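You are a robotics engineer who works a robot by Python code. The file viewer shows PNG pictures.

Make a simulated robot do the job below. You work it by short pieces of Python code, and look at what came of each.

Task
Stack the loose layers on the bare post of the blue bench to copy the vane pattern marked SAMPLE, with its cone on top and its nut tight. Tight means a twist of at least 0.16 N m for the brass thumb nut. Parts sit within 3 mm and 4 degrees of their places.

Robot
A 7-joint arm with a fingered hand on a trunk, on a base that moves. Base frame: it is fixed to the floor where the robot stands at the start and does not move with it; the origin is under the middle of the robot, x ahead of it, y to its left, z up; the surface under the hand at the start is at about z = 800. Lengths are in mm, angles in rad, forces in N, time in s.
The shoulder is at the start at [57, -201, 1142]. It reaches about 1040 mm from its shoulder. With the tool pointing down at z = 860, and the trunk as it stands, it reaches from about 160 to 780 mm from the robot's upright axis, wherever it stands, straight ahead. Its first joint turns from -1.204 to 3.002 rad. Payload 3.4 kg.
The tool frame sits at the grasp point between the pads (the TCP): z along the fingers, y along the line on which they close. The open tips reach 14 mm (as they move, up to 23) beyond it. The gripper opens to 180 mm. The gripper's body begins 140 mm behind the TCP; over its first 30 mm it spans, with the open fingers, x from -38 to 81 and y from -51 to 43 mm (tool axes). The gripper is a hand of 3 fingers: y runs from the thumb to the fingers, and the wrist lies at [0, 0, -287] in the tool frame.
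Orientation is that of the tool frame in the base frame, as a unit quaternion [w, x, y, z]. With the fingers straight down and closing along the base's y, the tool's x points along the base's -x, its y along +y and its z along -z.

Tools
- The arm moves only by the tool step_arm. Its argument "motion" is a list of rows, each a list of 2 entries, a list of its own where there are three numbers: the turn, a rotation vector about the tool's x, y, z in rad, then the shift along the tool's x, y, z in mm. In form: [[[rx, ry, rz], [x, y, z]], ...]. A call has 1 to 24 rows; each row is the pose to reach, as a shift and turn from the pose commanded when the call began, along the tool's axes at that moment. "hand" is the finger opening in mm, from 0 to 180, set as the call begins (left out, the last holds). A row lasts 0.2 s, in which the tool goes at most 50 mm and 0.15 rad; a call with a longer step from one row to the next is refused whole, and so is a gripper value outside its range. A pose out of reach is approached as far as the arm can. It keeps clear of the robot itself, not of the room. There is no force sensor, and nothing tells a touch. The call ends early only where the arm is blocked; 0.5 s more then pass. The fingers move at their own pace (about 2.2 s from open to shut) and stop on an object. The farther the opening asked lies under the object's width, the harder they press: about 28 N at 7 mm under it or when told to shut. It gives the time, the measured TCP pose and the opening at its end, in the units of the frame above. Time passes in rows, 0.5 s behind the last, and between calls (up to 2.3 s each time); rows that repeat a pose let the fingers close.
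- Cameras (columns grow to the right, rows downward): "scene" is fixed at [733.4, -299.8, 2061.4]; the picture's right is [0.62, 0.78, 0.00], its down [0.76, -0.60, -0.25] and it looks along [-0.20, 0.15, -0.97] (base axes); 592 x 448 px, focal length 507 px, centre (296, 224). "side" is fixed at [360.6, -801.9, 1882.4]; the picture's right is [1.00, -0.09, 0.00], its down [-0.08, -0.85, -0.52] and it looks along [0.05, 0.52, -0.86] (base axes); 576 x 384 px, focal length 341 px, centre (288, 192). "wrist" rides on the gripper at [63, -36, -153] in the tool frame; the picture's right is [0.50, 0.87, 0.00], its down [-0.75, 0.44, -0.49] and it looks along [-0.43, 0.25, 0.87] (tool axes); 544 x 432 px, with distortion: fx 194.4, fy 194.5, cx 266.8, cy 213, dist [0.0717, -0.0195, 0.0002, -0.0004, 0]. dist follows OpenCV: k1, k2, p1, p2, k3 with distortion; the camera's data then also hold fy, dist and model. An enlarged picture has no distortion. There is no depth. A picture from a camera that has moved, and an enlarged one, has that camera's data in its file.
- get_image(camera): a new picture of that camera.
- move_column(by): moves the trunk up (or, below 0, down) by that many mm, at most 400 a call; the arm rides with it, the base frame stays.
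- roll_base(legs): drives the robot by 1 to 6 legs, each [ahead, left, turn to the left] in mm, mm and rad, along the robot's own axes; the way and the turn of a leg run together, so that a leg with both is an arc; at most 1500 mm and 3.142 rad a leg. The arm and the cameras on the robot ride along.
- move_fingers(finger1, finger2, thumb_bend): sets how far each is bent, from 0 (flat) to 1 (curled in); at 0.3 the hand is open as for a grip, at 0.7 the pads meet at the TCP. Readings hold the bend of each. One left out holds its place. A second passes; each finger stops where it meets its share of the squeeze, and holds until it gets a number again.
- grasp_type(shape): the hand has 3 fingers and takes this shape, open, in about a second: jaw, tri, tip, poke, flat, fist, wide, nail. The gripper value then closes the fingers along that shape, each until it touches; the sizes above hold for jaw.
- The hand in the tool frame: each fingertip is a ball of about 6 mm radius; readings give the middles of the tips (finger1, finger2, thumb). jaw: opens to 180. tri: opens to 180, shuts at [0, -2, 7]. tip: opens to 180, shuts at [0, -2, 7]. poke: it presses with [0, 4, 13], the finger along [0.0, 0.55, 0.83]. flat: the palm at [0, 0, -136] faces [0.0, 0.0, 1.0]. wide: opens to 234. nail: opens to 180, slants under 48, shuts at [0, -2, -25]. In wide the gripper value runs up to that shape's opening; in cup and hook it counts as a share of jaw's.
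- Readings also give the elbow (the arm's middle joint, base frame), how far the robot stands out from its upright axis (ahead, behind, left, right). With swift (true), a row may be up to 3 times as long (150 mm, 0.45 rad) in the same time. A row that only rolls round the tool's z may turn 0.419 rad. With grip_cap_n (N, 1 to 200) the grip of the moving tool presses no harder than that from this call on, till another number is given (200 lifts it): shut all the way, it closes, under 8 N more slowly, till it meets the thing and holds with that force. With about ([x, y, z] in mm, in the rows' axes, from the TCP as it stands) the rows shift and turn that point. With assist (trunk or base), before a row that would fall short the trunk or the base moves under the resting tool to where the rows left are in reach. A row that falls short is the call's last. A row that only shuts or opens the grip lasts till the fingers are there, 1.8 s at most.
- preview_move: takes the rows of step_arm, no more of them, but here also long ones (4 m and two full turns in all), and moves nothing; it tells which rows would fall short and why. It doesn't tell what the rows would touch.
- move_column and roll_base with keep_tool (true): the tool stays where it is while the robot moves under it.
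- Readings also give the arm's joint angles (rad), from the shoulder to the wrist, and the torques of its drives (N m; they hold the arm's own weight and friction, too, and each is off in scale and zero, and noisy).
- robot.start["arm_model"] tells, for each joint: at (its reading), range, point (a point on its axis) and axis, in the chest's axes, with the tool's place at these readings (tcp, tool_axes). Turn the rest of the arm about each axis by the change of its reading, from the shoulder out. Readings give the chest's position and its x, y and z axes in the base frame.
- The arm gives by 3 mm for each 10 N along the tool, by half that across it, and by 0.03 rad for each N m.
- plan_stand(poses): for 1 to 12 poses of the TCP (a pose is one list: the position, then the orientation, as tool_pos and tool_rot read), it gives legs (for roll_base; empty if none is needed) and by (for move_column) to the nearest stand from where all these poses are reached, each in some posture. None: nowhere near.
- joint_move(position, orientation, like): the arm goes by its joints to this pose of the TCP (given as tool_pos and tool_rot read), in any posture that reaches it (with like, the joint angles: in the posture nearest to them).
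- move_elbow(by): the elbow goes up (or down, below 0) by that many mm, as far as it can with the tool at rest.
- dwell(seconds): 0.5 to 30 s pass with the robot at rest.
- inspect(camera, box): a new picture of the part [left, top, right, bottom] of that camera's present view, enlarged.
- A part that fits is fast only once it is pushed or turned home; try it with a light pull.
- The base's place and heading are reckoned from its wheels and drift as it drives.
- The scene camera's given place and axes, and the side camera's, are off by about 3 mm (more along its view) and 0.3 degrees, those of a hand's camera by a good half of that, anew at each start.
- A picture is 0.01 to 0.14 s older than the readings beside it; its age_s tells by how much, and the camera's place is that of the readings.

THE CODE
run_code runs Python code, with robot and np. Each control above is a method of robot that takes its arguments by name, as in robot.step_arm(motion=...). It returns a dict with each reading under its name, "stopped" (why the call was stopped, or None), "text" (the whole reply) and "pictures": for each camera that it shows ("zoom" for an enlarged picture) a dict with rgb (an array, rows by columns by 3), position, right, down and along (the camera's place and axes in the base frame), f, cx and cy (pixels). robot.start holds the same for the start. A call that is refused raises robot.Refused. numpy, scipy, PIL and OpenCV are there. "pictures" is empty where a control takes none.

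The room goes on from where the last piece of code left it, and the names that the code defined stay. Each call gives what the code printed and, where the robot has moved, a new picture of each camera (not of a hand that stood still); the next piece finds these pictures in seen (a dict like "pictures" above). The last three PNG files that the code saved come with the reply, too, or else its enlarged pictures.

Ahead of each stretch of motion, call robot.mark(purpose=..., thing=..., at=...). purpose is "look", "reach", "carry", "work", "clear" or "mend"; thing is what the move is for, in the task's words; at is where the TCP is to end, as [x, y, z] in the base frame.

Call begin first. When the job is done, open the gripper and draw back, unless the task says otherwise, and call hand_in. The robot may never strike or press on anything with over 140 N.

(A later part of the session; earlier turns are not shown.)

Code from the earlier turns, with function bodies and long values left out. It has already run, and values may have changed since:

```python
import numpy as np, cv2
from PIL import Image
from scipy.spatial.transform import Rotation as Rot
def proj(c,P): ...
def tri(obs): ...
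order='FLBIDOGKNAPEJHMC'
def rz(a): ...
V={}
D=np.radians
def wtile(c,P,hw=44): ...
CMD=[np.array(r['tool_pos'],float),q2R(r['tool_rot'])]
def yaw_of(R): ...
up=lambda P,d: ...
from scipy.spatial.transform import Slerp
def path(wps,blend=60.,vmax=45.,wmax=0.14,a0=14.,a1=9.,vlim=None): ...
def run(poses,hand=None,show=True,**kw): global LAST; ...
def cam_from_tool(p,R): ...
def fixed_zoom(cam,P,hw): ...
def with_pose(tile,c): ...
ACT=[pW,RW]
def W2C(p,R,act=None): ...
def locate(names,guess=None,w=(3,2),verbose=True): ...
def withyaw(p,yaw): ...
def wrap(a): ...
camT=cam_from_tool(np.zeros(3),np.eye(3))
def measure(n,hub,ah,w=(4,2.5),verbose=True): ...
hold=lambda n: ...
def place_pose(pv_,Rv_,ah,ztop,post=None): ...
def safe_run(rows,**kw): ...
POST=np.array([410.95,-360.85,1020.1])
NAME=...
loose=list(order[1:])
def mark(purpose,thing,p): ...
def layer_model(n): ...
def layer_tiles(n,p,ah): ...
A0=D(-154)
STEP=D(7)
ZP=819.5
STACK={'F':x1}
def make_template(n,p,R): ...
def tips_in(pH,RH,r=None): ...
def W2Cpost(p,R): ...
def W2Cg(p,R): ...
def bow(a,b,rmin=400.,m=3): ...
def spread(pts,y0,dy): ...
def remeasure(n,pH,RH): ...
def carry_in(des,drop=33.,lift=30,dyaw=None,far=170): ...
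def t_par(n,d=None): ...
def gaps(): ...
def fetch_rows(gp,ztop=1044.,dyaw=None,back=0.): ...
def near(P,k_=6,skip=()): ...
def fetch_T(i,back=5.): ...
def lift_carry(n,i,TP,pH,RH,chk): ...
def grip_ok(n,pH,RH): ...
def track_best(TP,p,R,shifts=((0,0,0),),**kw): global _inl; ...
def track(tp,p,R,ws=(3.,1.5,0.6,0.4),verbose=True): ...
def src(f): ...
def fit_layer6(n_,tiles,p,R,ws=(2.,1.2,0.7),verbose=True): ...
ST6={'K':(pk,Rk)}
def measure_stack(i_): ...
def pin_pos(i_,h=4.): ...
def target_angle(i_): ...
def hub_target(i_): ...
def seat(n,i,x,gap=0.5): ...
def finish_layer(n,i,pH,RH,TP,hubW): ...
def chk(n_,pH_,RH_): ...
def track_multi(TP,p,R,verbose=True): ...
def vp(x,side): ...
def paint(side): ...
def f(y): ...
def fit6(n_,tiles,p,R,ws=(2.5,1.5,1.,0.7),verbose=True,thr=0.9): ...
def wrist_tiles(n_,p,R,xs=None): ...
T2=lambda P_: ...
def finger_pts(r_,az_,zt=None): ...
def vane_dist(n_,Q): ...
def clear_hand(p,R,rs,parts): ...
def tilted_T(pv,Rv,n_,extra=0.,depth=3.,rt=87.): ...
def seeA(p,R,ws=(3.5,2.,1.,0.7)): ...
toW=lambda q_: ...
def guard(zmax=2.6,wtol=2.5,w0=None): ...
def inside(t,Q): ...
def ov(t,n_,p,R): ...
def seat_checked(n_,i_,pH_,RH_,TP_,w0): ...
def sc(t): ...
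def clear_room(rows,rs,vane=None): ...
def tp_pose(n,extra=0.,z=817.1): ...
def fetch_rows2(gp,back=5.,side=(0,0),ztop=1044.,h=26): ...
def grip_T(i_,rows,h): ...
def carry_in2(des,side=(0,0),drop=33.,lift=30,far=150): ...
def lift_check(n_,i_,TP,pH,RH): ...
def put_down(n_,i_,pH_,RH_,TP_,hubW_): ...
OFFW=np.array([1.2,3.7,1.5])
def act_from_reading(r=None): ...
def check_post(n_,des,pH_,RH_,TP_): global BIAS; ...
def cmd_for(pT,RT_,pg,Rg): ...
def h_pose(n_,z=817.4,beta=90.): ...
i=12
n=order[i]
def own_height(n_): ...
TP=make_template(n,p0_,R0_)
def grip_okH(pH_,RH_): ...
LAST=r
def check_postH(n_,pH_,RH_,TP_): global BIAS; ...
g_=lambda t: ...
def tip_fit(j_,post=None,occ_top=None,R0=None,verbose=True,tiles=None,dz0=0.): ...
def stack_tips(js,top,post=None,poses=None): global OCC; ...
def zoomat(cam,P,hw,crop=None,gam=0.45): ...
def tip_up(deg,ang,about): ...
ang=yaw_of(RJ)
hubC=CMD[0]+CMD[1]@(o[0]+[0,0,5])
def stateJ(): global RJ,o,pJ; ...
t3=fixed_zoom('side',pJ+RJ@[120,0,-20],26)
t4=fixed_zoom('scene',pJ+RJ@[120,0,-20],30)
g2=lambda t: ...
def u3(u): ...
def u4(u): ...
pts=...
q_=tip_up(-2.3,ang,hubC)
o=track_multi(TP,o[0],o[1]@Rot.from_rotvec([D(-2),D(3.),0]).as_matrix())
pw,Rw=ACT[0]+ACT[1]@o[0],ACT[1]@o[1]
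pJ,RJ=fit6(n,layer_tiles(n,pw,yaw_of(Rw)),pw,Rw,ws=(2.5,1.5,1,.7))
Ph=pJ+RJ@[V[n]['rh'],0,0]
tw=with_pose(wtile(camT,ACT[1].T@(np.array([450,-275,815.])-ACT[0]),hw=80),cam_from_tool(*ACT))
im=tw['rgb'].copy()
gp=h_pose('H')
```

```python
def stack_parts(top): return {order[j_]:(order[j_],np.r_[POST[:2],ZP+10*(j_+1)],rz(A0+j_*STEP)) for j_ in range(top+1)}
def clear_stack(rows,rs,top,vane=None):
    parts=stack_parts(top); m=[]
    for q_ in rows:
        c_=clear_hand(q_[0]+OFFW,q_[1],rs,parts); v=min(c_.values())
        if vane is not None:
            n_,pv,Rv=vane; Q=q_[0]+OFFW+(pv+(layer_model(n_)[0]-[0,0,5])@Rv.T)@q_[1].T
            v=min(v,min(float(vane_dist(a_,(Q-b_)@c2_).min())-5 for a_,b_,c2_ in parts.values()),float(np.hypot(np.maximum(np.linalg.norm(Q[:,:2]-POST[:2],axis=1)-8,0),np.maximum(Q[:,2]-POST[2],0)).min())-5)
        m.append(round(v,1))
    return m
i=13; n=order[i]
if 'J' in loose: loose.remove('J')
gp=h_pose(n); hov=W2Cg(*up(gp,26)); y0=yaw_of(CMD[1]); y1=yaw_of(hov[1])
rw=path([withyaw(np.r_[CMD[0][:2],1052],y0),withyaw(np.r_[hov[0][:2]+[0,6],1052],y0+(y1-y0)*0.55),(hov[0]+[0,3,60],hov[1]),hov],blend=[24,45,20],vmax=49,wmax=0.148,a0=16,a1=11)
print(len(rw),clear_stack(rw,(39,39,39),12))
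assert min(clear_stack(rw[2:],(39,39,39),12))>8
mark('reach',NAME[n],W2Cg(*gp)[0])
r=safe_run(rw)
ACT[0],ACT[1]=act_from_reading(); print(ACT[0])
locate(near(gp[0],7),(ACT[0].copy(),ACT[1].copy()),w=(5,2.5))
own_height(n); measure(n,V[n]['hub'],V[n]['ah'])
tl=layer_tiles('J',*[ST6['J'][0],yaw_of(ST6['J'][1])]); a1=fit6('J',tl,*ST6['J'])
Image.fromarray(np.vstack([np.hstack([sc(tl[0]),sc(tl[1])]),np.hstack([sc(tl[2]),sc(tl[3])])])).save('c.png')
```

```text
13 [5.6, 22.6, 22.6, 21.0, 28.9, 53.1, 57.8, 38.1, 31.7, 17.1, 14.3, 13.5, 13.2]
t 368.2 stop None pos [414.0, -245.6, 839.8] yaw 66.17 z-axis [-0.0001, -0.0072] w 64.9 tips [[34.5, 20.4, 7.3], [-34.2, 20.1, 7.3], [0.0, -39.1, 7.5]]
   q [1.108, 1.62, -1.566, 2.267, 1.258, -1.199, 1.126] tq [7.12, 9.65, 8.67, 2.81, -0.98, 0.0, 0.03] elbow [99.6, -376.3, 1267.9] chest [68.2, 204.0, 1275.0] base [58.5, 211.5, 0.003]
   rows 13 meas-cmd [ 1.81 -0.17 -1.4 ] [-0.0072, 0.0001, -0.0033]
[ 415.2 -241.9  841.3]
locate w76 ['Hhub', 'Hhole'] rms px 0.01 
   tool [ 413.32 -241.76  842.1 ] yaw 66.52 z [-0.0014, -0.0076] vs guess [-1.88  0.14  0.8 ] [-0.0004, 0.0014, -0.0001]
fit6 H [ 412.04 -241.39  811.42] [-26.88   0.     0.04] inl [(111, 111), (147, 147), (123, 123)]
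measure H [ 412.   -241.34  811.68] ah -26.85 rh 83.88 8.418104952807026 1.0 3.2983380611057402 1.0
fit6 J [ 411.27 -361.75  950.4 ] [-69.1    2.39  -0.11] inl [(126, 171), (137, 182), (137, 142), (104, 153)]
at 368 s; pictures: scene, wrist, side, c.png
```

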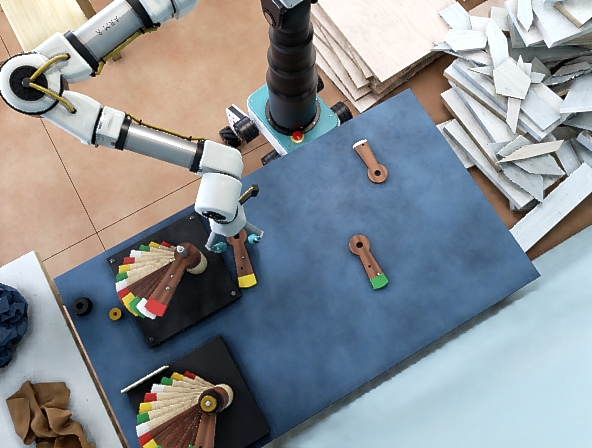

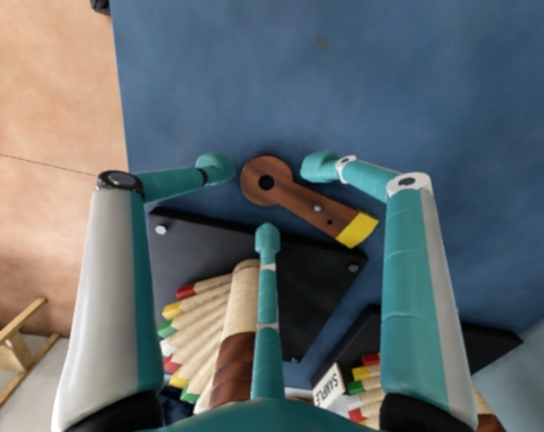

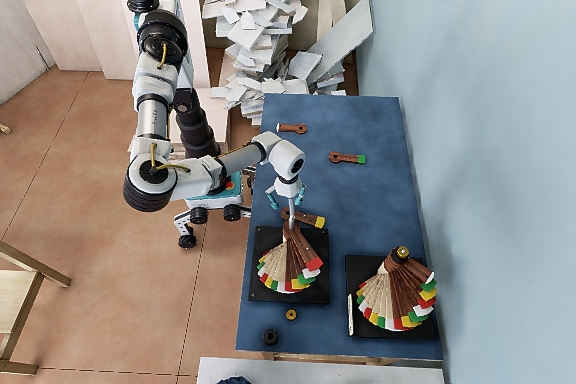

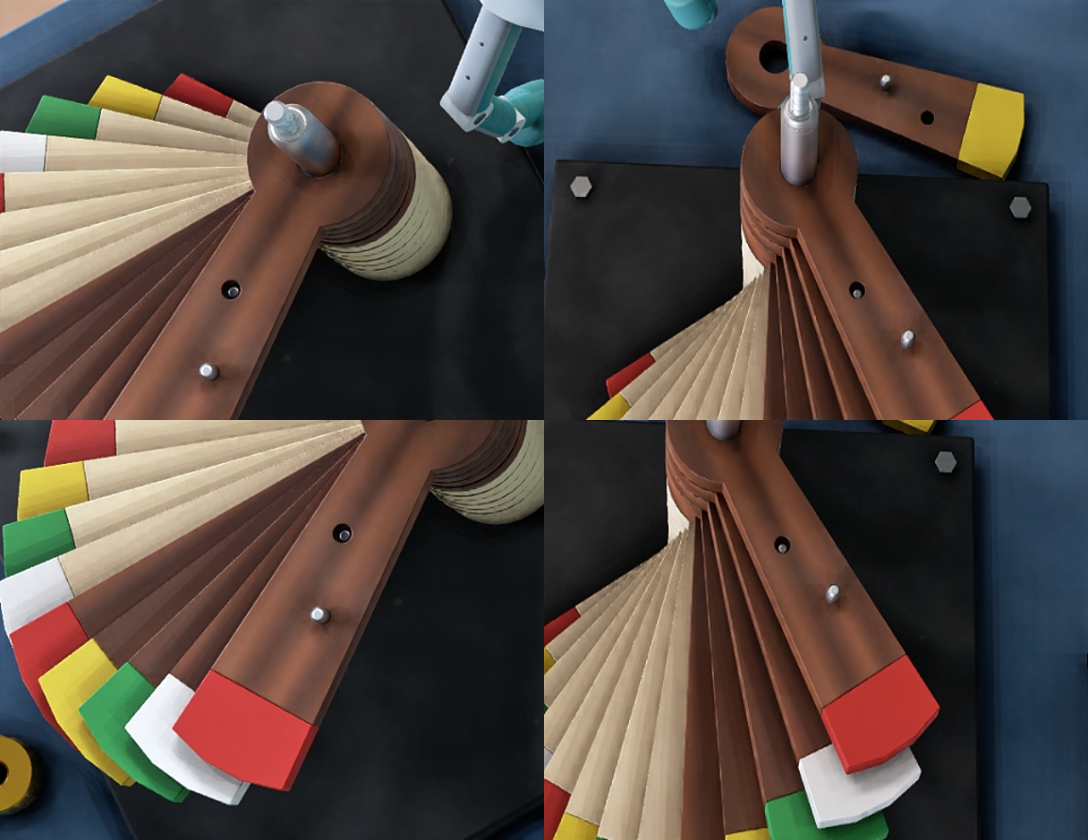

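```python
ST6['J']=a1; STACK['J']=np.r_[a1[0],yaw_of(a1[1])]
def settle_H(n_,beta=90.,z=816.9):
    gp=h_pose(n_,z=z,beta=beta); a_=W2C(*gp); dead=LAST['tool_pos'][2]-CMD[0][2]
    a_=up(a_,0.8*np.clip(dead,-1.5,1.)); H_=CMD[0][2]-a_[0][2]
    r=safe_run(path([up(a_,H_*0.55),a_],blend=H_*0.3,vmax=12,a1=2.5))
    locate(near(gp[0],7),gp); print('   gaps',gaps())
    own_height(n_)
    p0_,R0_=remeasure(n_,ACT[1].T@(V[n_]['hub']-ACT[0]),ACT[1].T@rz(V[n_]['ah'])); tips_in(p0_,R0_)
    return make_template(n_,p0_,R0_),p0_,R0_
TP,p0_,R0_=settle_H(n)
g=cam_from_tool(*ACT); tcol=with_pose(wtile(g,np.r_[POST[:2]+[0,26],880],hw=60),g)
if p0_[2]<5.9 and np.linalg.norm(p0_[:2])<3:
    r=run(hold(1),hand=40.)
    pH,RH=track(TP,p0_,R0_); tips_in(pH,RH)
Image.fromarray(cv2.resize((255*(tcol['rgb']/255.)**0.7).astype(np.uint8),None,fx=2,fy=2,interpolation=cv2.INTER_CUBIC)).save('c.png')
```

```text
t 370.3 stop None pos [410.5, -244.7, 814.8] yaw 66.17 z-axis [0.0055, -0.0012] w 65.2 tips [[34.5, 20.4, 7.3], [-35.1, 20.3, 7.2], [0.0, -39.1, 7.5]]
   q [1.065, 1.599, -1.597, 2.241, 1.206, -1.133, 1.141] tq [6.82, 8.9, 7.9, 3.03, -0.61, 0.1, -0.01] elbow [99.8, -375.5, 1262.5] chest [67.9, 204.2, 1275.1] base [58.5, 211.5, 0.003]
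   rows 5 meas-cmd [-0.35  0.32 -0.08] [-0.0087, -0.0041, -0.0058]
locate w77 ['Hhub', 'Hhole'] rms px 0.01 
   tool [ 410.86 -240.95  816.8 ] yaw 66.44 z [0.0003, -0.0] vs guess [-1.12  0.39 -0.1 ] [-0.0, -0.0003, -0.0038]
   gaps [0.66 0.65 0.64]
fit6 H [ 412.03 -241.17  811.91] [-26.96   0.24  -0.06] inl [(105, 106), (120, 120), (120, 120)]
measure H [ 411.97 -241.32  811.68] ah -26.84 rh 83.93 8.45073405437902 1.0 3.2833851500492623 1.0
flat [0.1  1.16 5.12] 93.28643143186551
   tips in vane [[17.2, 35.4, -2.2], [21.1, -34.0, -2.1], [-40.2, -2.4, -2.4]]
t 371.2 stop None pos [410.5, -244.4, 814.4] yaw 66.17 z-axis [0.0067, 0.0044] w 47.6 tips [[24.6, 14.6, 7.1], [-27.2, 16.6, 7.1], [-0.1, -28.7, 7.4]]
   q [1.063, 1.599, -1.597, 2.239, 1.208, -1.133, 1.14] tq [6.87, 9.28, 7.92, 2.72, -0.77, 0.22, 0.01] elbow [99.8, -375.5, 1262.5] chest [68.0, 204.2, 1275.0] base [58.4, 211.5, 0.003]
   rows 1 meas-cmd [-0.35  0.62 -0.48] [-0.0032, -0.0053, -0.0058]
track H hub [-1.67  1.25  4.79] ang 92.57 pitch 0.04 roll 0.11 inl 449 / 502 med 0.018
   tips in vane [[12.2, 26.8, -2.3], [16.5, -24.8, -2.4], [-30.0, 0.2, -2.6]]
at 371 s; pictures: scene, wrist, side, c.png
```

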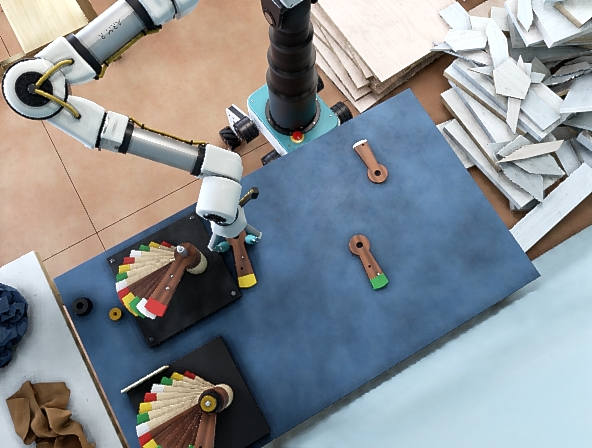

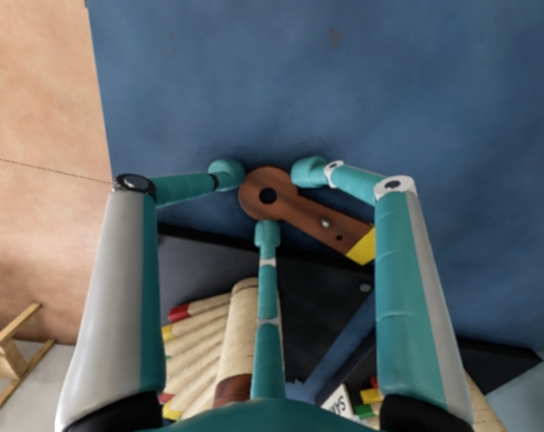

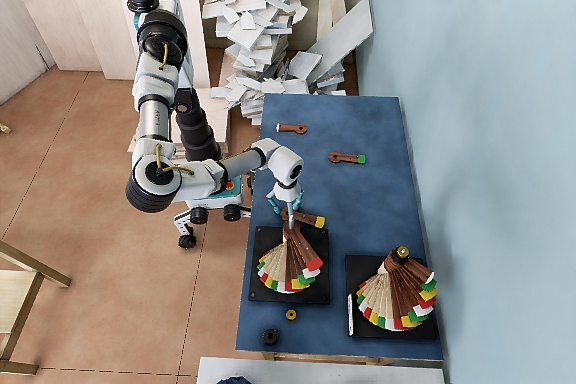

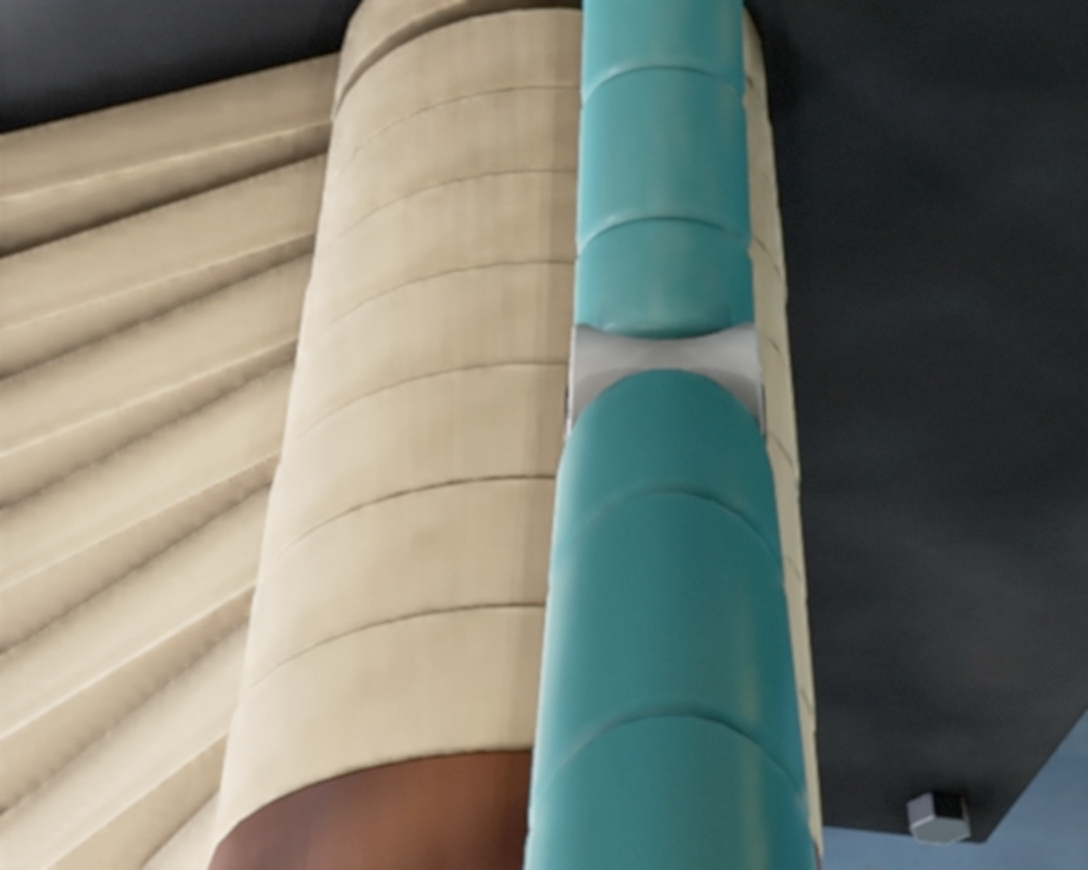

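```python
AH=target_angle(i); print(np.degrees(AH),np.degrees(A0+i*STEP),pin_pos(i,7))
mark('carry',NAME[n],W2Cpost(*place_pose(pH,RH,AH,ZP+10*(i+1)))[0])
r=safe_run([(CMD[0]+[0,0.3*z_/4 if z_<14 else 1.5,z_],CMD[1].copy()) for z_ in (4,13,21,25)])
pH,RH=track_multi(TP,pH,RH); tips_in(pH,RH); assert grip_okH(pH,RH)
def aim(pH_,RH_,AH_,z_,droop=0.8):
    """vane on the post's axis, its tip a little down like the stack"""
    R_=rz(AH_)@Rot.from_rotvec([0,D(droop),0]).as_matrix()@RH_.T
    return np.r_[POST[:2],z_]-R_@pH_,R_
des=aim(pH,RH,AH,1010.); tg=W2Cpost(*des); tg=(tg[0]+[0.6,0.3,0],tg[1]); y0=yaw_of(CMD[1]); y1=yaw_of(tg[1])
a_=path([withyaw(np.r_[CMD[0][:2]+[0,4],960],y0+(y1-y0)*0.1),withyaw(np.r_[CMD[0][:2],1052],y0+(y1-y0)*0.5),up(tg,40),up(tg,33)],blend=[30,40,5],vmax=49,wmax=0.148,a0=14,a1=10)
b_=[up(tg,z_) for z_ in (24,13,4,0)]
cl=clear_stack(a_,(29,29,29),12,(n,pH,RH)); print(len(a_),cl)
assert min(cl)>8
r=safe_run(a_+b_)
pH,RH,hubW=check_postH(n,pH,RH,TP)
Image.fromarray(np.hstack([sc(wtile(camT,pH-[0,0,5],hw=30)),sc(fixed_zoom('side',hubW,24))])).save('c.png')
```

```text
-62.43582735054117 -63.000000000000014 [ 450.67 -436.19  953.89]
t 372.6 stop None pos [410.8, -243.8, 838.9] yaw 66.17 z-axis [0.0067, 0.0044] w 47.8 tips [[24.8, 14.0, 6.6], [-26.0, 16.4, 7.4], [-0.2, -25.9, 5.1]]
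   q [1.089, 1.628, -1.553, 2.274, 1.257, -1.183, 1.124] tq [8.09, 9.71, 9.1, 2.52, -0.84, -0.16, -0.01] elbow [96.2, -375.3, 1274.7] chest [68.3, 204.0, 1275.0] base [58.5, 211.5, 0.003]
   rows 4 meas-cmd [-0.05 -0.28 -0.98] [-0.0032, -0.0053, -0.0058]
track H hub [-1.85  2.26  3.93] ang 91.34 pitch -1.15 roll -0.25 inl 422 / 502 med 0.026
   tips in vane [[11.2, 26.9, -2.6], [14.8, -23.8, -3.1], [-28.2, 1.0, -1.7]]
   ok
11 [18.3, 18.9, 26.5, 39.1, 54.2, 56.7, 31.4, 18.9, 18.8, 22.2, 18.5]
t 376.1 stop None pos [411.0, -361.3, 1010.6] yaw 28.49 z-axis [-0.0029, -0.0131] w 47.9 tips [[24.8, 14.0, 6.6], [-26.4, 16.2, 7.1], [-0.2, -25.9, 5.1]]
   q [1.276, 1.78, -1.23, 2.101, 1.625, -1.573, 1.407] tq [5.66, 7.74, 10.19, 0.49, -1.08, -0.01, 0.02] elbow [43.3, -376.8, 1304.0] chest [68.2, 202.4, 1275.1] base [58.5, 211.5, 0.003]
   rows 15 meas-cmd [-1.25  1.02 -1.01] [-0.0057, 0.0018, -0.0002]
track H hub [-2.16  2.33  3.96] ang 92.10 pitch -1.18 roll -0.28 inl 278 / 502 med 0.042
   tips in vane [[10.7, 27.4, -2.6], [14.8, -23.7, -2.7], [-28.3, 0.9, -1.7]]
   readings: minus post [0.48 0.12] 1008.1876099804433 angle -63.26 tilt [ 0.44 -0.43]
layer H hub [ 411.18 -361.3  1007.62] angle -63.55 inl 381 / 453 bias -0.05
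   fixed: minus post [ 0.23 -0.45]
   side hole [ 0.06 -0.12] 8.6 0.7638888888888888
   estimate [ 0.3  -0.28]
at 376 s; pictures: scene, wrist, side, c.png
```

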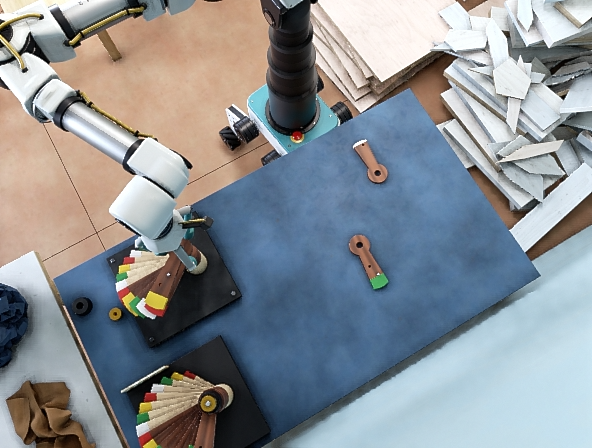

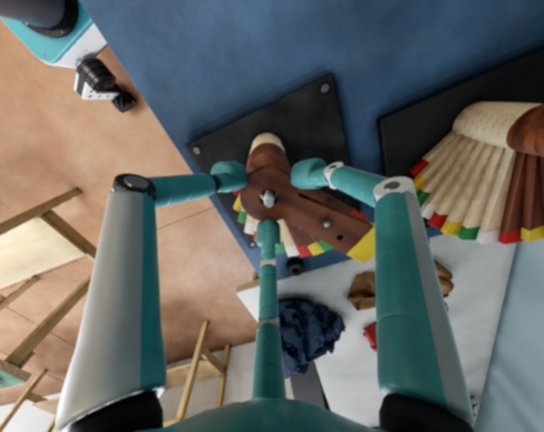

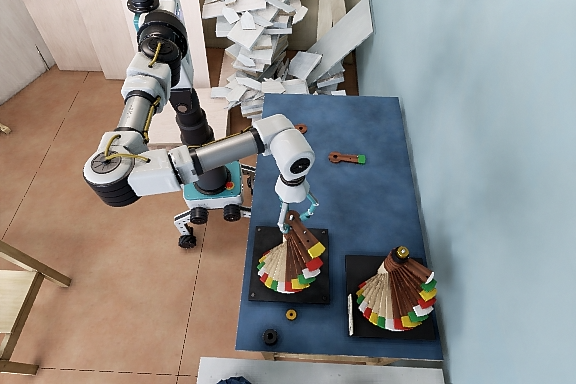

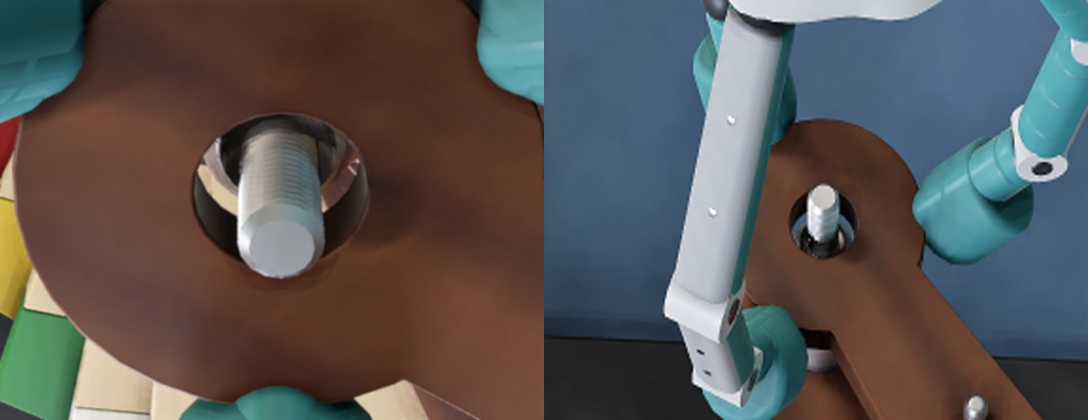

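```python
def pin_az(i_):
    pin=pin_pos(i_,6.); ap=np.arctan2(pin[1]-POST[1],pin[0]-POST[0]); rh=V[order[i_]]['rh']
    return ap+np.clip(wrap(A0+i_*STEP-ap),-0.2/rh,0.2/rh)
def pose_now(n_,pH_,RH_):
    ACT[0],ACT[1]=act_from_reading()
    pH_,RH_=track_multi(TP,pH_,RH_)
    pw,Rw=ACT[0]+ACT[1]@pH_,ACT[1]@RH_; print('   readings',pw,np.degrees(Rot.from_matrix(Rw).as_euler('ZYX')).round(2))
    pf,Rf=fit6(n_,layer_tiles(n_,pw,yaw_of(Rw)),pw,Rw,ws=(2.5,1.5,1,.7))
    return pH_,RH_,pw,Rw,pf,Rf
def down_H(n_,i_,pH_,RH_,hubW_,droop=1.4):
    w0=LAST['width']; zt=ST6[order[i_-1]][0][2]+10+9.0
    p_,R_=W2C(*aim(pH_,RH_,pin_az(i_),hubW_[2],droop)); H=hubW_[2]-zt
    ds_=[2,5,8.5,12]; ds_=[d_ for d_ in ds_ if d_<H-3]; rest=H-ds_[-1]; m=int(np.ceil(rest/8.))+1
    ds_+=list(ds_[-1]+rest*np.sin(np.linspace(0,np.pi/2,m+1)[1:])**1.3)
    r=safe_run([(p_+[0,0,-d_],R_) for d_ in ds_]); guard(3.,w0=w0)
    return pose_now(n_,pH_,RH_)
pH,RH,pw,Rw,pf,Rf=down_H(n,i,pH,RH,hubW)
print('pin top in layer frame: fixed',Rf.T@(pin_pos(i,7)-pf),'readings',Rw.T@(pin_pos(i,7)-pw),V[n]['rh'])
Ph=pf+Rf@[V[n]['rh'],0,0]
Image.fromarray(np.hstack([zoomat('scene',Ph,8,50,.5),zoomat('side',Ph,8,50,.5),zoomat('side',pf+Rf@[60,0,-10],30,190,.7)])).save('c.png')
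```

```text
t 378.3 stop None pos [411.2, -362.2, 971.8] yaw 29.44 z-axis [-0.0088, 0.0018] w 47.8 tips [[24.8, 14.0, 6.6], [-26.2, 16.0, 6.6], [-0.2, -25.9, 5.1]]
   q [1.306, 1.772, -1.365, 2.089, 1.58, -1.485, 1.382] tq [5.81, 7.0, 10.39, 0.58, -1.0, 0.02, -0.01] elbow [45.7, -374.4, 1296.5] chest [68.3, 202.8, 1277.8] base [58.5, 211.5, 0.003]
   rows 9 meas-cmd [-0.71 -0.12 -1.46] [-0.005, 0.0043, 0.0003]
track H hub [-2.03  1.89  3.4 ] ang 91.81 pitch -1.21 roll -0.56 inl 280 / 502 med 0.043
   readings [ 411.55 -361.14  969.9 ] [-62.02   1.53   0.17]
fit6 H [ 411.13 -361.3   970.78] [-62.09   1.37   0.39] inl [(67, 100), (150, 192), (116, 135), (136, 168)]
pin top in layer frame: fixed [ 85.06  -0.22 -14.86] readings [ 85.03  -0.7  -13.73] 84
at 378 s; pictures: scene, wrist, side, c.png
```

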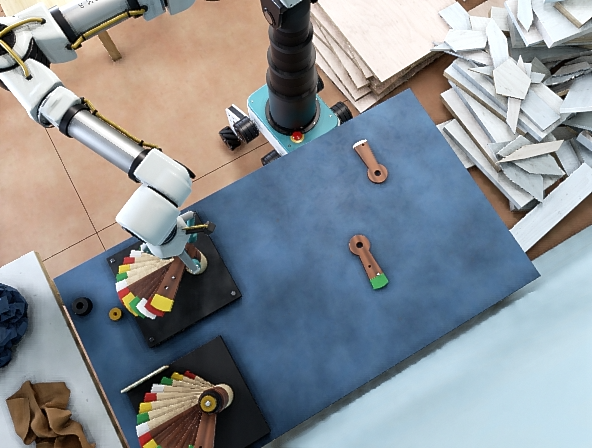

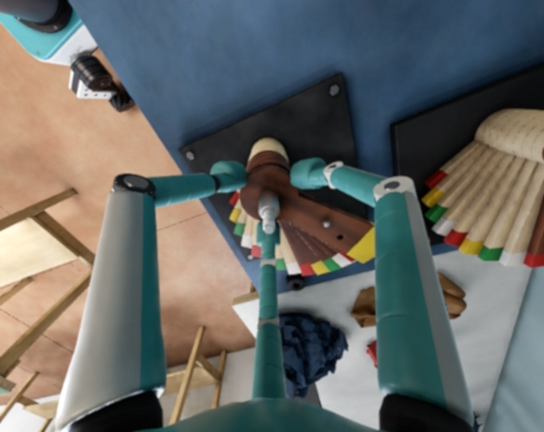

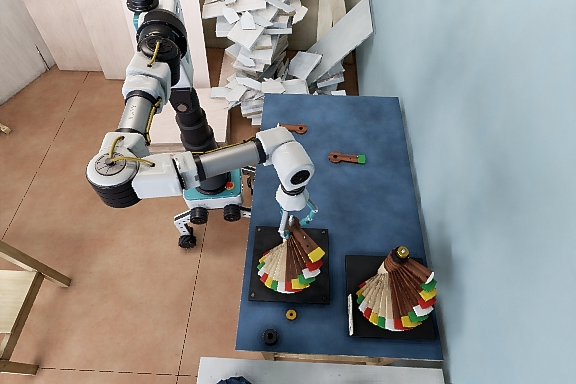

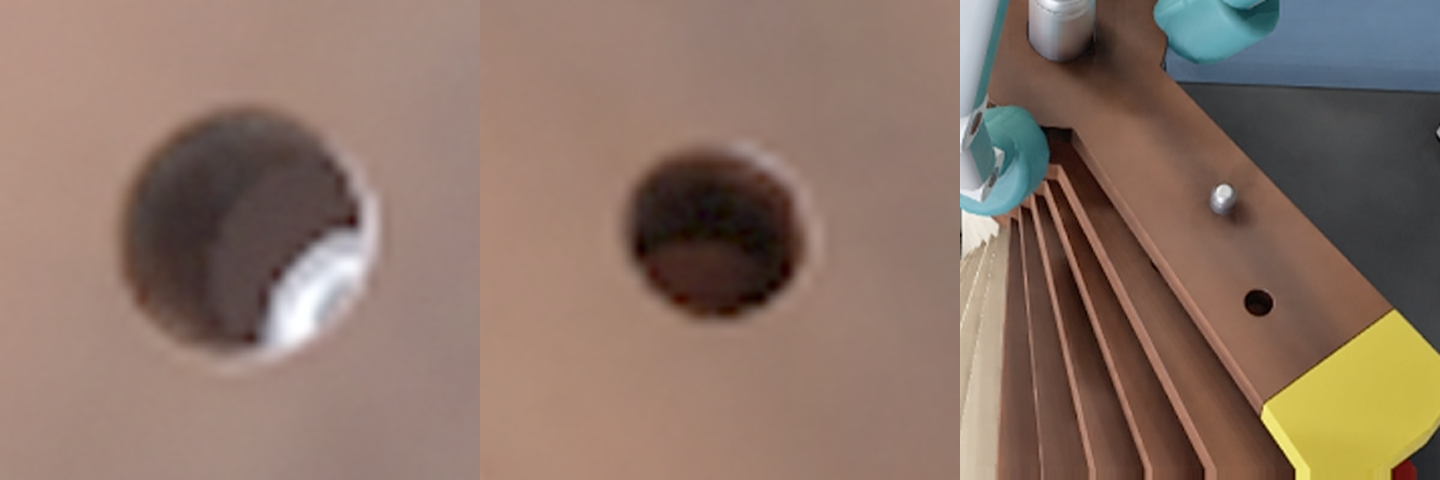

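```python
def seat_H(n_,i_,dz,dyaw=0.,tipup=0.,shift=(0,0)):
    w0=LAST['width']; hubC=CMD[0]+CMD[1]@(pH+[0,0,5]); ang=yaw_of(CMD[1]@RH)
    Rr_=rz(D(dyaw))@Rot.from_rotvec(-D(tipup)*np.array([-np.sin(ang),np.cos(ang),0])).as_matrix()
    p_=hubC+Rr_@(CMD[0]-hubC)+np.r_[shift,0]; R_=Rr_@CMD[1]
    r=safe_run([(p_+[0,0,dz*f_],R_) for f_ in (0.1,0.35,0.65,0.9,1.)]); guard(3.,w0=w0)
def hole_look(n_,pf,Rf):
    Ph=pf+Rf@[V[n_]['rh'],0,0]
    Image.fromarray(np.hstack([zoomat('scene',Ph,8,50,.6),zoomat('side',Ph,8,50,.6),zoomat('side',pf+Rf@[60,0,-10],30,190,.7)])).save('c.png')
seat_H(n,i,-9.6,dyaw=-0.2,tipup=0.8)
pH,RH,pw,Rw,pf,Rf=pose_now(n,pH,RH)
print('pin top in layer frame: fixed',Rf.T@(pin_pos(i,7)-pf))
if pf[2]<ST6[order[i-1]][0][2]+12.5:
    mark('clear',NAME[n],[CMD[0][0],CMD[0][1],1052])
    r=run(hold(1),hand=66.)
    pH,RH,pw,Rw,pf,Rf=pose_now(n,pH,RH@Rot.from_rotvec([0,D(1.5),0]).as_matrix())
hole_look(n,pf,Rf)
```

```text
t 379.7 stop None pos [410.8, -360.7, 963.8] yaw 28.85 z-axis [0.0044, -0.0092] w 47.8 tips [[24.8, 14.0, 6.6], [-27.1, 16.7, 7.4], [-0.2, -25.9, 5.1]]
   q [1.29, 1.775, -1.382, 2.101, 1.555, -1.449, 1.4] tq [4.8, 7.02, 8.95, 1.56, -0.42, -0.04, 0.0] elbow [40.4, -374.9, 1296.4] chest [68.3, 202.8, 1277.8] base [58.5, 211.5, 0.003]
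   rows 5 meas-cmd [-1.06  1.28  0.17] [-0.0036, -0.0025, -0.0064]
track H hub [-2.29  2.06  3.55] ang 92.06 pitch 0.14 roll -0.63 inl 282 / 502 med 0.042
   readings [ 411.03 -359.95  961.77] [-62.85  -0.72   0.62]
fit6 H [ 411.07 -360.8   961.82] [-62.77  -0.37   0.76] inl [(75, 102), (155, 196), (114, 136), (133, 167)]
pin top in layer frame: fixed [85.1   0.6  -8.49]
t 380.8 stop None pos [411.0, -362.2, 962.4] yaw 28.96 z-axis [0.0029, -0.0034] w 67.0 tips [[34.1, 19.7, 7.0], [-34.6, 19.7, 7.1], [-0.8, -38.1, 7.3]]
   q [1.29, 1.775, -1.384, 2.1, 1.559, -1.449, 1.398] tq [5.96, 6.87, 10.16, 0.33, -0.96, -0.06, -0.03] elbow [40.4, -374.9, 1296.4] chest [68.3, 202.9, 1277.8] base [58.5, 211.6, 0.003]
   rows 1 meas-cmd [-0.86 -0.22 -1.23] [0.0022, -0.001, -0.0045]
track H hub [-1.81  3.55  2.81] ang 91.50 pitch -0.42 roll 0.25 inl 282 / 502 med 0.035
   readings [ 412.37 -362.49  961.1 ] [-62.18   0.17  -0.19]
fit6 H [ 411.61 -361.5   961.23] [-62.3    0.12  -0.09] inl [(94, 118), (174, 218), (120, 135), (141, 180)]
at 381 s; pictures: scene, wrist, side, c.png
```

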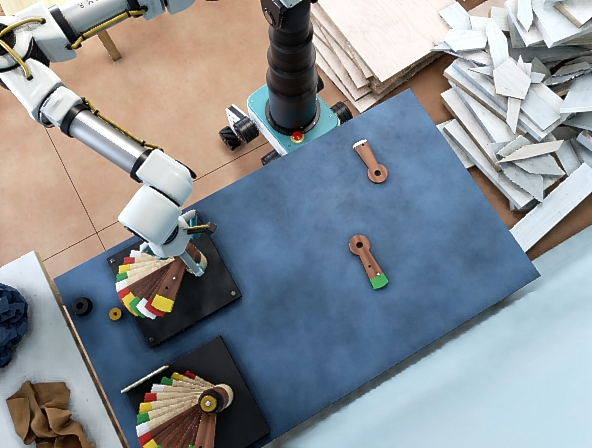

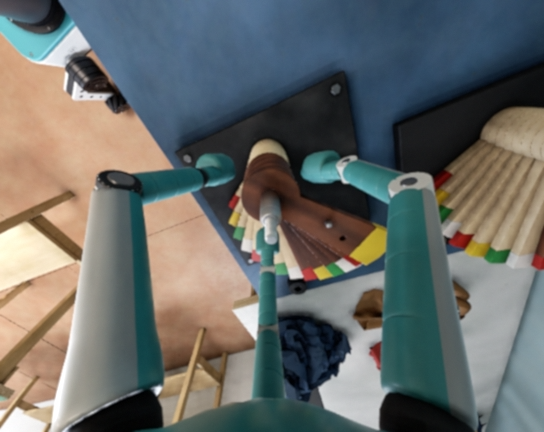

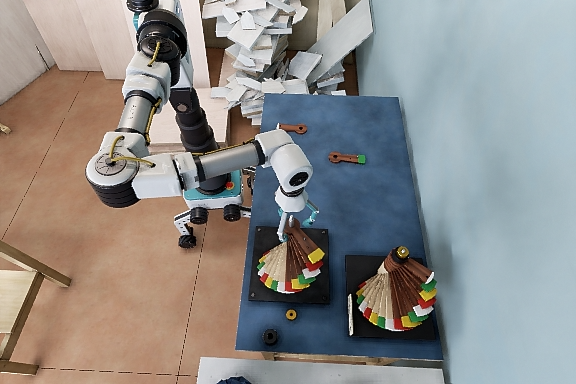

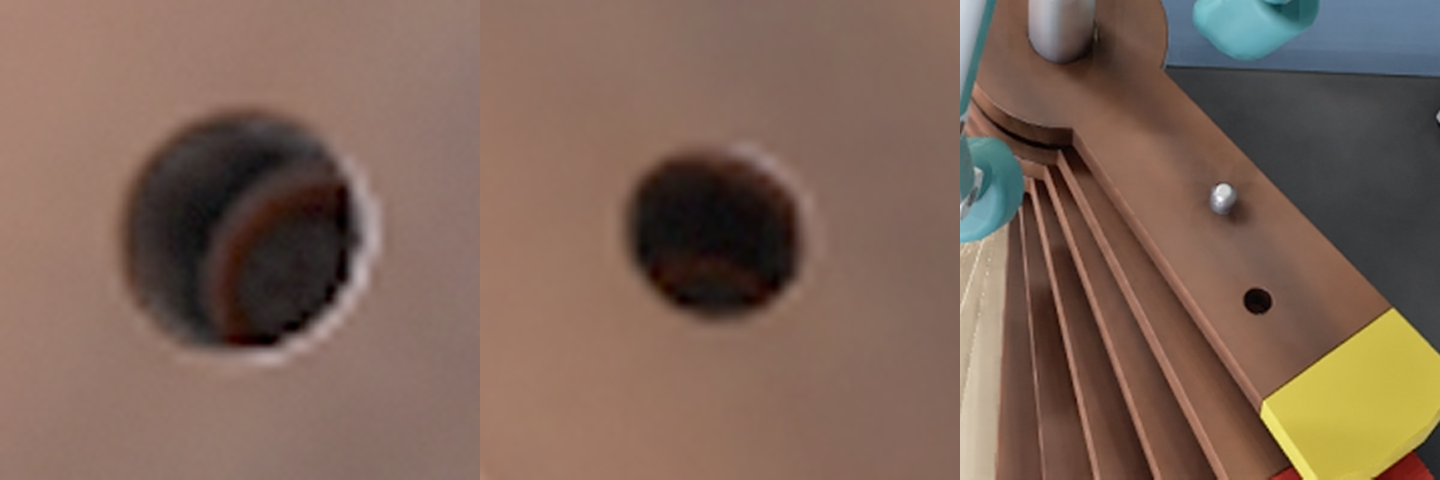

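```python
ST6[n]=((pw+pf)/2,Slerp([0,1],Rot.from_matrix([Rw,Rf]))(0.5).as_matrix())
def fetch_H(i_,beta=90.):
    n_=order[i_]
    if order[i_-1] in loose: loose.remove(order[i_-1])
    gp=h_pose(n_,beta=beta); hov=W2Cg(*up(gp,26)); y0=yaw_of(CMD[1]); dy=wrap(yaw_of(hov[1])-y0)
    p0=CMD[0]; d=hov[0][:2]-p0[:2]; L=np.linalg.norm(d)
    top=np.r_[p0[:2],1052]; mid=np.r_[p0[:2]+d*110/L,1046]; pre=hov[0]+[0,0,22]
    pts=np.array([top,mid]+bow(mid,pre)+[pre])
    rw=path([withyaw(top,y0)]+spread(pts,y0,dy*0.97)+[hov],blend=[24,60,70,70,70,17],vmax=49,wmax=0.148,a0=16,a1=12)
    cl=clear_stack(rw,(39,39,39),i_-1); print(len(rw),cl[:8]); assert min(cl[2:])>8
    mark('reach',NAME[n_],W2Cg(*gp)[0])
    r=safe_run(rw)
    locate(near(gp[0],7),up(gp,26),w=(5,2.5)); own_height(n_)
    m_=order[i_-1]; ST6[m_]=fit6(m_,layer_tiles(m_,ST6[m_][0],yaw_of(ST6[m_][1])),*ST6[m_]); STACK[m_]=np.r_[ST6[m_][0],yaw_of(ST6[m_][1])]
    TP,p0_,R0_=settle_H(n_,beta)
    assert p0_[2]<5.9 and np.linalg.norm(p0_[:2])<3, 'not placed for closing'
    r=run(hold(1),hand=40.)
    pH,RH=track(TP,p0_,R0_); tips_in(pH,RH)
    return TP,pH,RH
i=14; n=order[i]; print(NAME[n])
TP,pH,RH=fetch_H(i)
tl=layer_tiles('H',ST6['H'][0],yaw_of(ST6['H'][1]))
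Image.fromarray(np.vstack([np.hstack([sc(tl[0]),sc(tl[1])]),np.hstack([sc(tl[2]),sc(tl[3])])])).save('c.png')
```

```text
layer 15 (dark, green tip)
15 [5.0, 21.2, 21.8, 15.6, 41.5, 78.0, 109.7, 142.8]
t 384.3 stop None pos [621.3, -15.0, 840.2] yaw 78.39 z-axis [0.0003, 0.0028] w 66.7 tips [[34.1, 19.7, 7.0], [-34.6, 19.7, 7.1], [-0.7, -38.9, 6.5]]
   q [1.183, 0.843, -1.424, 1.85, 1.262, -1.489, 1.204] tq [20.24, 4.76, 9.99, 3.3, -1.02, 0.01, -0.04] elbow [346.7, -255.0, 1167.4] chest [70.6, 205.0, 1275.6] base [58.5, 211.5, 0.003]
   rows 15 meas-cmd [-0.56  1.22 -1.  ] [0.0028, -0.0003, 0.0004]
locate w78 ['Mhub', 'Mhole'] rms px 0.01 
   tool [620.6  -10.66 841.95] yaw 78.68 z [-0.001, 0.0014] vs guess [-0.13  0.63 -1.45] [0.0014, 0.001, 0.0002]
fit6 M [620.8  -11.4  811.22] [-14.82  -0.13   0.25] inl [(113, 114), (152, 159), (104, 110)]
fit6 H [ 411.52 -361.53  961.41] [-62.23   0.23   0.02] inl [(116, 174), (186, 228), (126, 147), (155, 189)]
t 385.7 stop None pos [622.1, -15.5, 814.5] yaw 78.39 z-axis [0.0003, 0.0028] w 66.7 tips [[34.1, 19.7, 7.0], [-34.6, 19.7, 7.1], [-0.7, -38.9, 6.5]]
   q [1.147, 0.829, -1.438, 1.815, 1.229, -1.45, 1.192] tq [19.96, 4.49, 9.77, 3.16, -1.02, 0.04, -0.02] elbow [347.5, -252.9, 1158.3] chest [70.5, 205.0, 1275.6] base [58.5, 211.5, 0.003]
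   rows 5 meas-cmd [ 0.11  1.35 -0.85] [0.0042, 0.0007, 0.0007]
locate w79 ['Mhub', 'Mhole'] rms px 0.00 
   tool [621.63 -11.07 816.58] yaw 78.71 z [0.0004, 0.0004] vs guess [ 0.9   0.23 -0.32] [0.0004, -0.0004, 0.0007]
   gaps [0.45 0.42 0.41]
fit6 M [620.82 -11.4  811.26] [-14.87  -0.06   0.1 ] inl [(106, 106), (133, 138), (101, 105)]
measure M [620.74 -11.25 811.68] ah -14.88 rh 58.93 8.412947685164063 1.0 3.299725239051338 1.0
flat [-0.36 -0.84  4.89] 93.58972689339298
   tips in vane [[18.3, 35.7, -2.1], [22.6, -32.9, -2.2], [-38.0, -2.7, -1.6]]
t 386.9 stop None pos [622.2, -15.5, 814.6] yaw 78.23 z-axis [0.0016, 0.0013] w 47.8 tips [[24.5, 15.6, 6.1], [-26.3, 15.2, 7.2], [0.5, -25.7, 5.8]]
   q [1.147, 0.829, -1.438, 1.817, 1.227, -1.45, 1.194] tq [20.09, 5.16, 9.88, 3.75, -0.97, 0.04, 0.01] elbow [347.5, -252.9, 1158.3] chest [70.4, 205.0, 1275.6] base [58.5, 211.5, 0.003]
   rows 1 meas-cmd [ 0.21  1.35 -0.75] [0.0026, -0.0005, -0.0022]
track M hub [-0.82  2.44  3.7 ] ang 92.65 pitch -0.71 roll -0.36 inl 396 / 453 med 0.019
   tips in vane [[12.0, 25.9, -2.4], [14.0, -24.9, -3.2], [-28.1, 0.0, -2.5]]
at 387 s; pictures: scene, wrist, side, c.png
```

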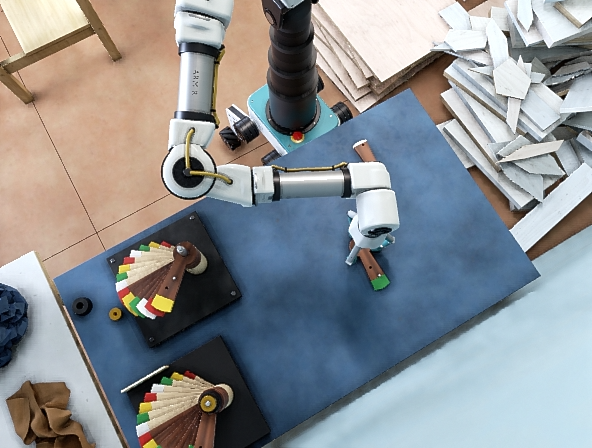

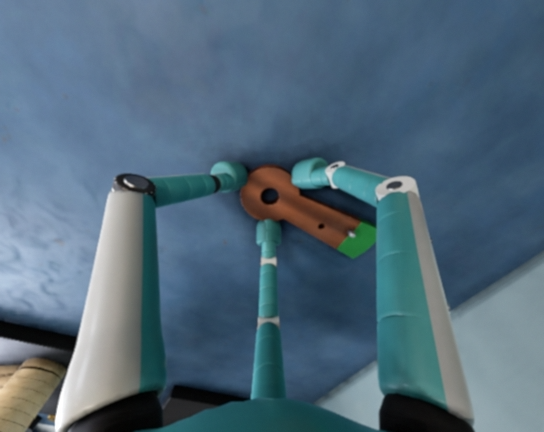

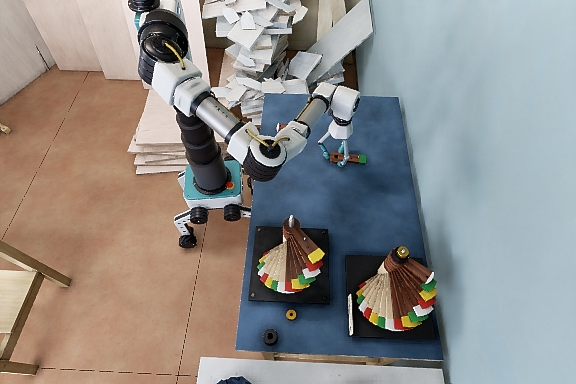

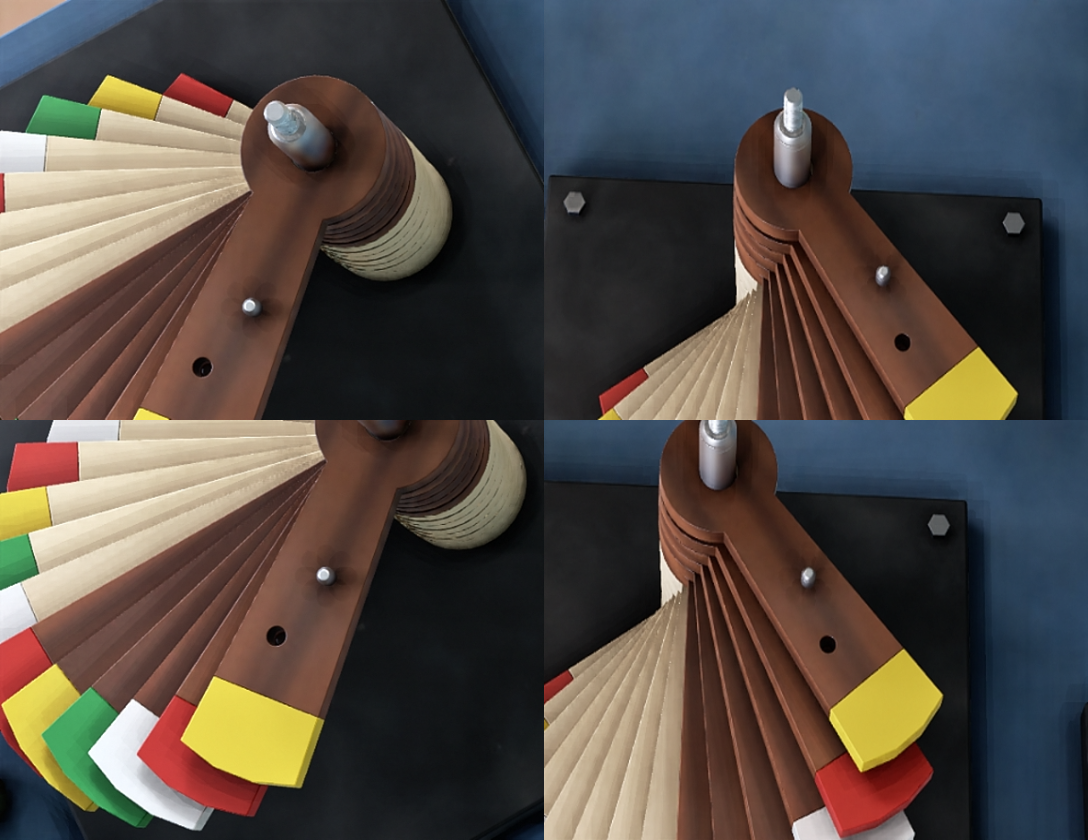

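```python
def carry_H(n_,i_,pH_,RH_,droop=0.):
    AH_=pin_az(i_); print('aim',np.degrees(AH_),np.degrees(A0+i_*STEP))
    mark('carry',NAME[n_],W2Cpost(*place_pose(pH_,RH_,AH_,ZP+10*(i_+1)))[0])
    r=safe_run([(CMD[0]+[0,0,z_],CMD[1].copy()) for z_ in (4,13,21,25)])
    pH_,RH_=track_multi(TP,pH_,RH_); tips_in(pH_,RH_); assert grip_okH(pH_,RH_)
    des=aim(pH_,RH_,AH_,1010.,droop); des=(des[0]+[0.6,0.0,0],des[1])
    a_,b_=carry_in(des); cl=clear_stack(a_,(29,29,29),i_-1,(n_,pH_,RH_)); print(len(a_),cl[-6:],clear_room(a_,(29,29,29),(n_,pH_,RH_)))
    assert min(cl)>8
    if len(a_)+4<=24: r=safe_run(a_+b_)
    else: safe_run(a_); r=safe_run(b_)
    o=check_postH(n_,pH_,RH_,TP)
    Image.fromarray(np.hstack([sc(wtile(camT,o[0]-[0,0,5],hw=30)),sc(fixed_zoom('side',o[2],24))])).save('c.png')
    return o
pH,RH,hubW=carry_H(n,i,pH,RH,droop=0.2)
```

```text
aim -55.34961778692426 -56.0
t 388.4 stop None pos [622.1, -16.6, 839.8] yaw 78.23 z-axis [-0.0013, 0.0016] w 47.7 tips [[24.1, 16.0, 6.1], [-26.3, 15.2, 7.2], [0.5, -25.7, 5.8]]
   q [1.173, 0.845, -1.414, 1.85, 1.258, -1.492, 1.201] tq [21.01, 5.11, 10.37, 3.56, -0.93, -0.12, -0.01] elbow [343.3, -258.4, 1166.5] chest [70.5, 204.9, 1275.6] base [58.5, 211.5, 0.003]
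   rows 4 meas-cmd [ 0.11  0.25 -0.55] [0.0029, 0.0023, -0.0022]
track M hub [-1.13  2.37  3.76] ang 93.45 pitch -1.38 roll -0.60 inl 359 / 453 med 0.022
   tips in vane [[12.1, 26.0, -2.3], [14.4, -24.4, -2.8], [-28.1, -0.1, -2.7]]
   ok
14 [94.2, 50.6, 22.2, 17.5, 22.0, 18.3] {'sample': 173.5, 'post': 16.6}
t 392.5 stop None pos [410.0, -363.0, 1010.8] yaw 37.80 z-axis [0.0009, -0.0272] w 47.3 tips [[23.5, 15.3, 5.9], [-26.3, 15.2, 7.2], [0.5, -25.7, 5.8]]
   q [1.319, 1.784, -1.271, 2.119, 1.602, -1.576, 1.253] tq [5.5, 7.15, 10.1, 0.46, -1.07, 0.02, 0.02] elbow [40.9, -372.3, 1297.0] chest [68.7, 202.5, 1276.0] base [58.4, 211.5, 0.003]
   rows 18 meas-cmd [-1.12 -0.13 -0.6 ] [-0.0043, 0.0022, 0.002]
track M hub [-1.24  2.19  4.13] ang 92.98 pitch -0.84 roll -0.42 inl 240 / 453 med 0.026
   tips in vane [[11.8, 25.4, -1.8], [14.3, -24.4, -2.7], [-27.9, 0.3, -2.1]]
   readings: minus post [ 0.63 -1.05] 1008.2416690039469 angle -54.81 tilt [0.08 0.63]
layer M hub [ 411.55 -361.53 1009.17] angle -54.49 inl 183 / 234 bias -0.05
   fixed: minus post [ 0.6  -0.68]
   side hole [ 0.88 -0.66] 8.55 0.7638888888888888
   estimate [ 0.61 -0.8 ]
at 393 s; pictures: scene, wrist, side, c.png
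```

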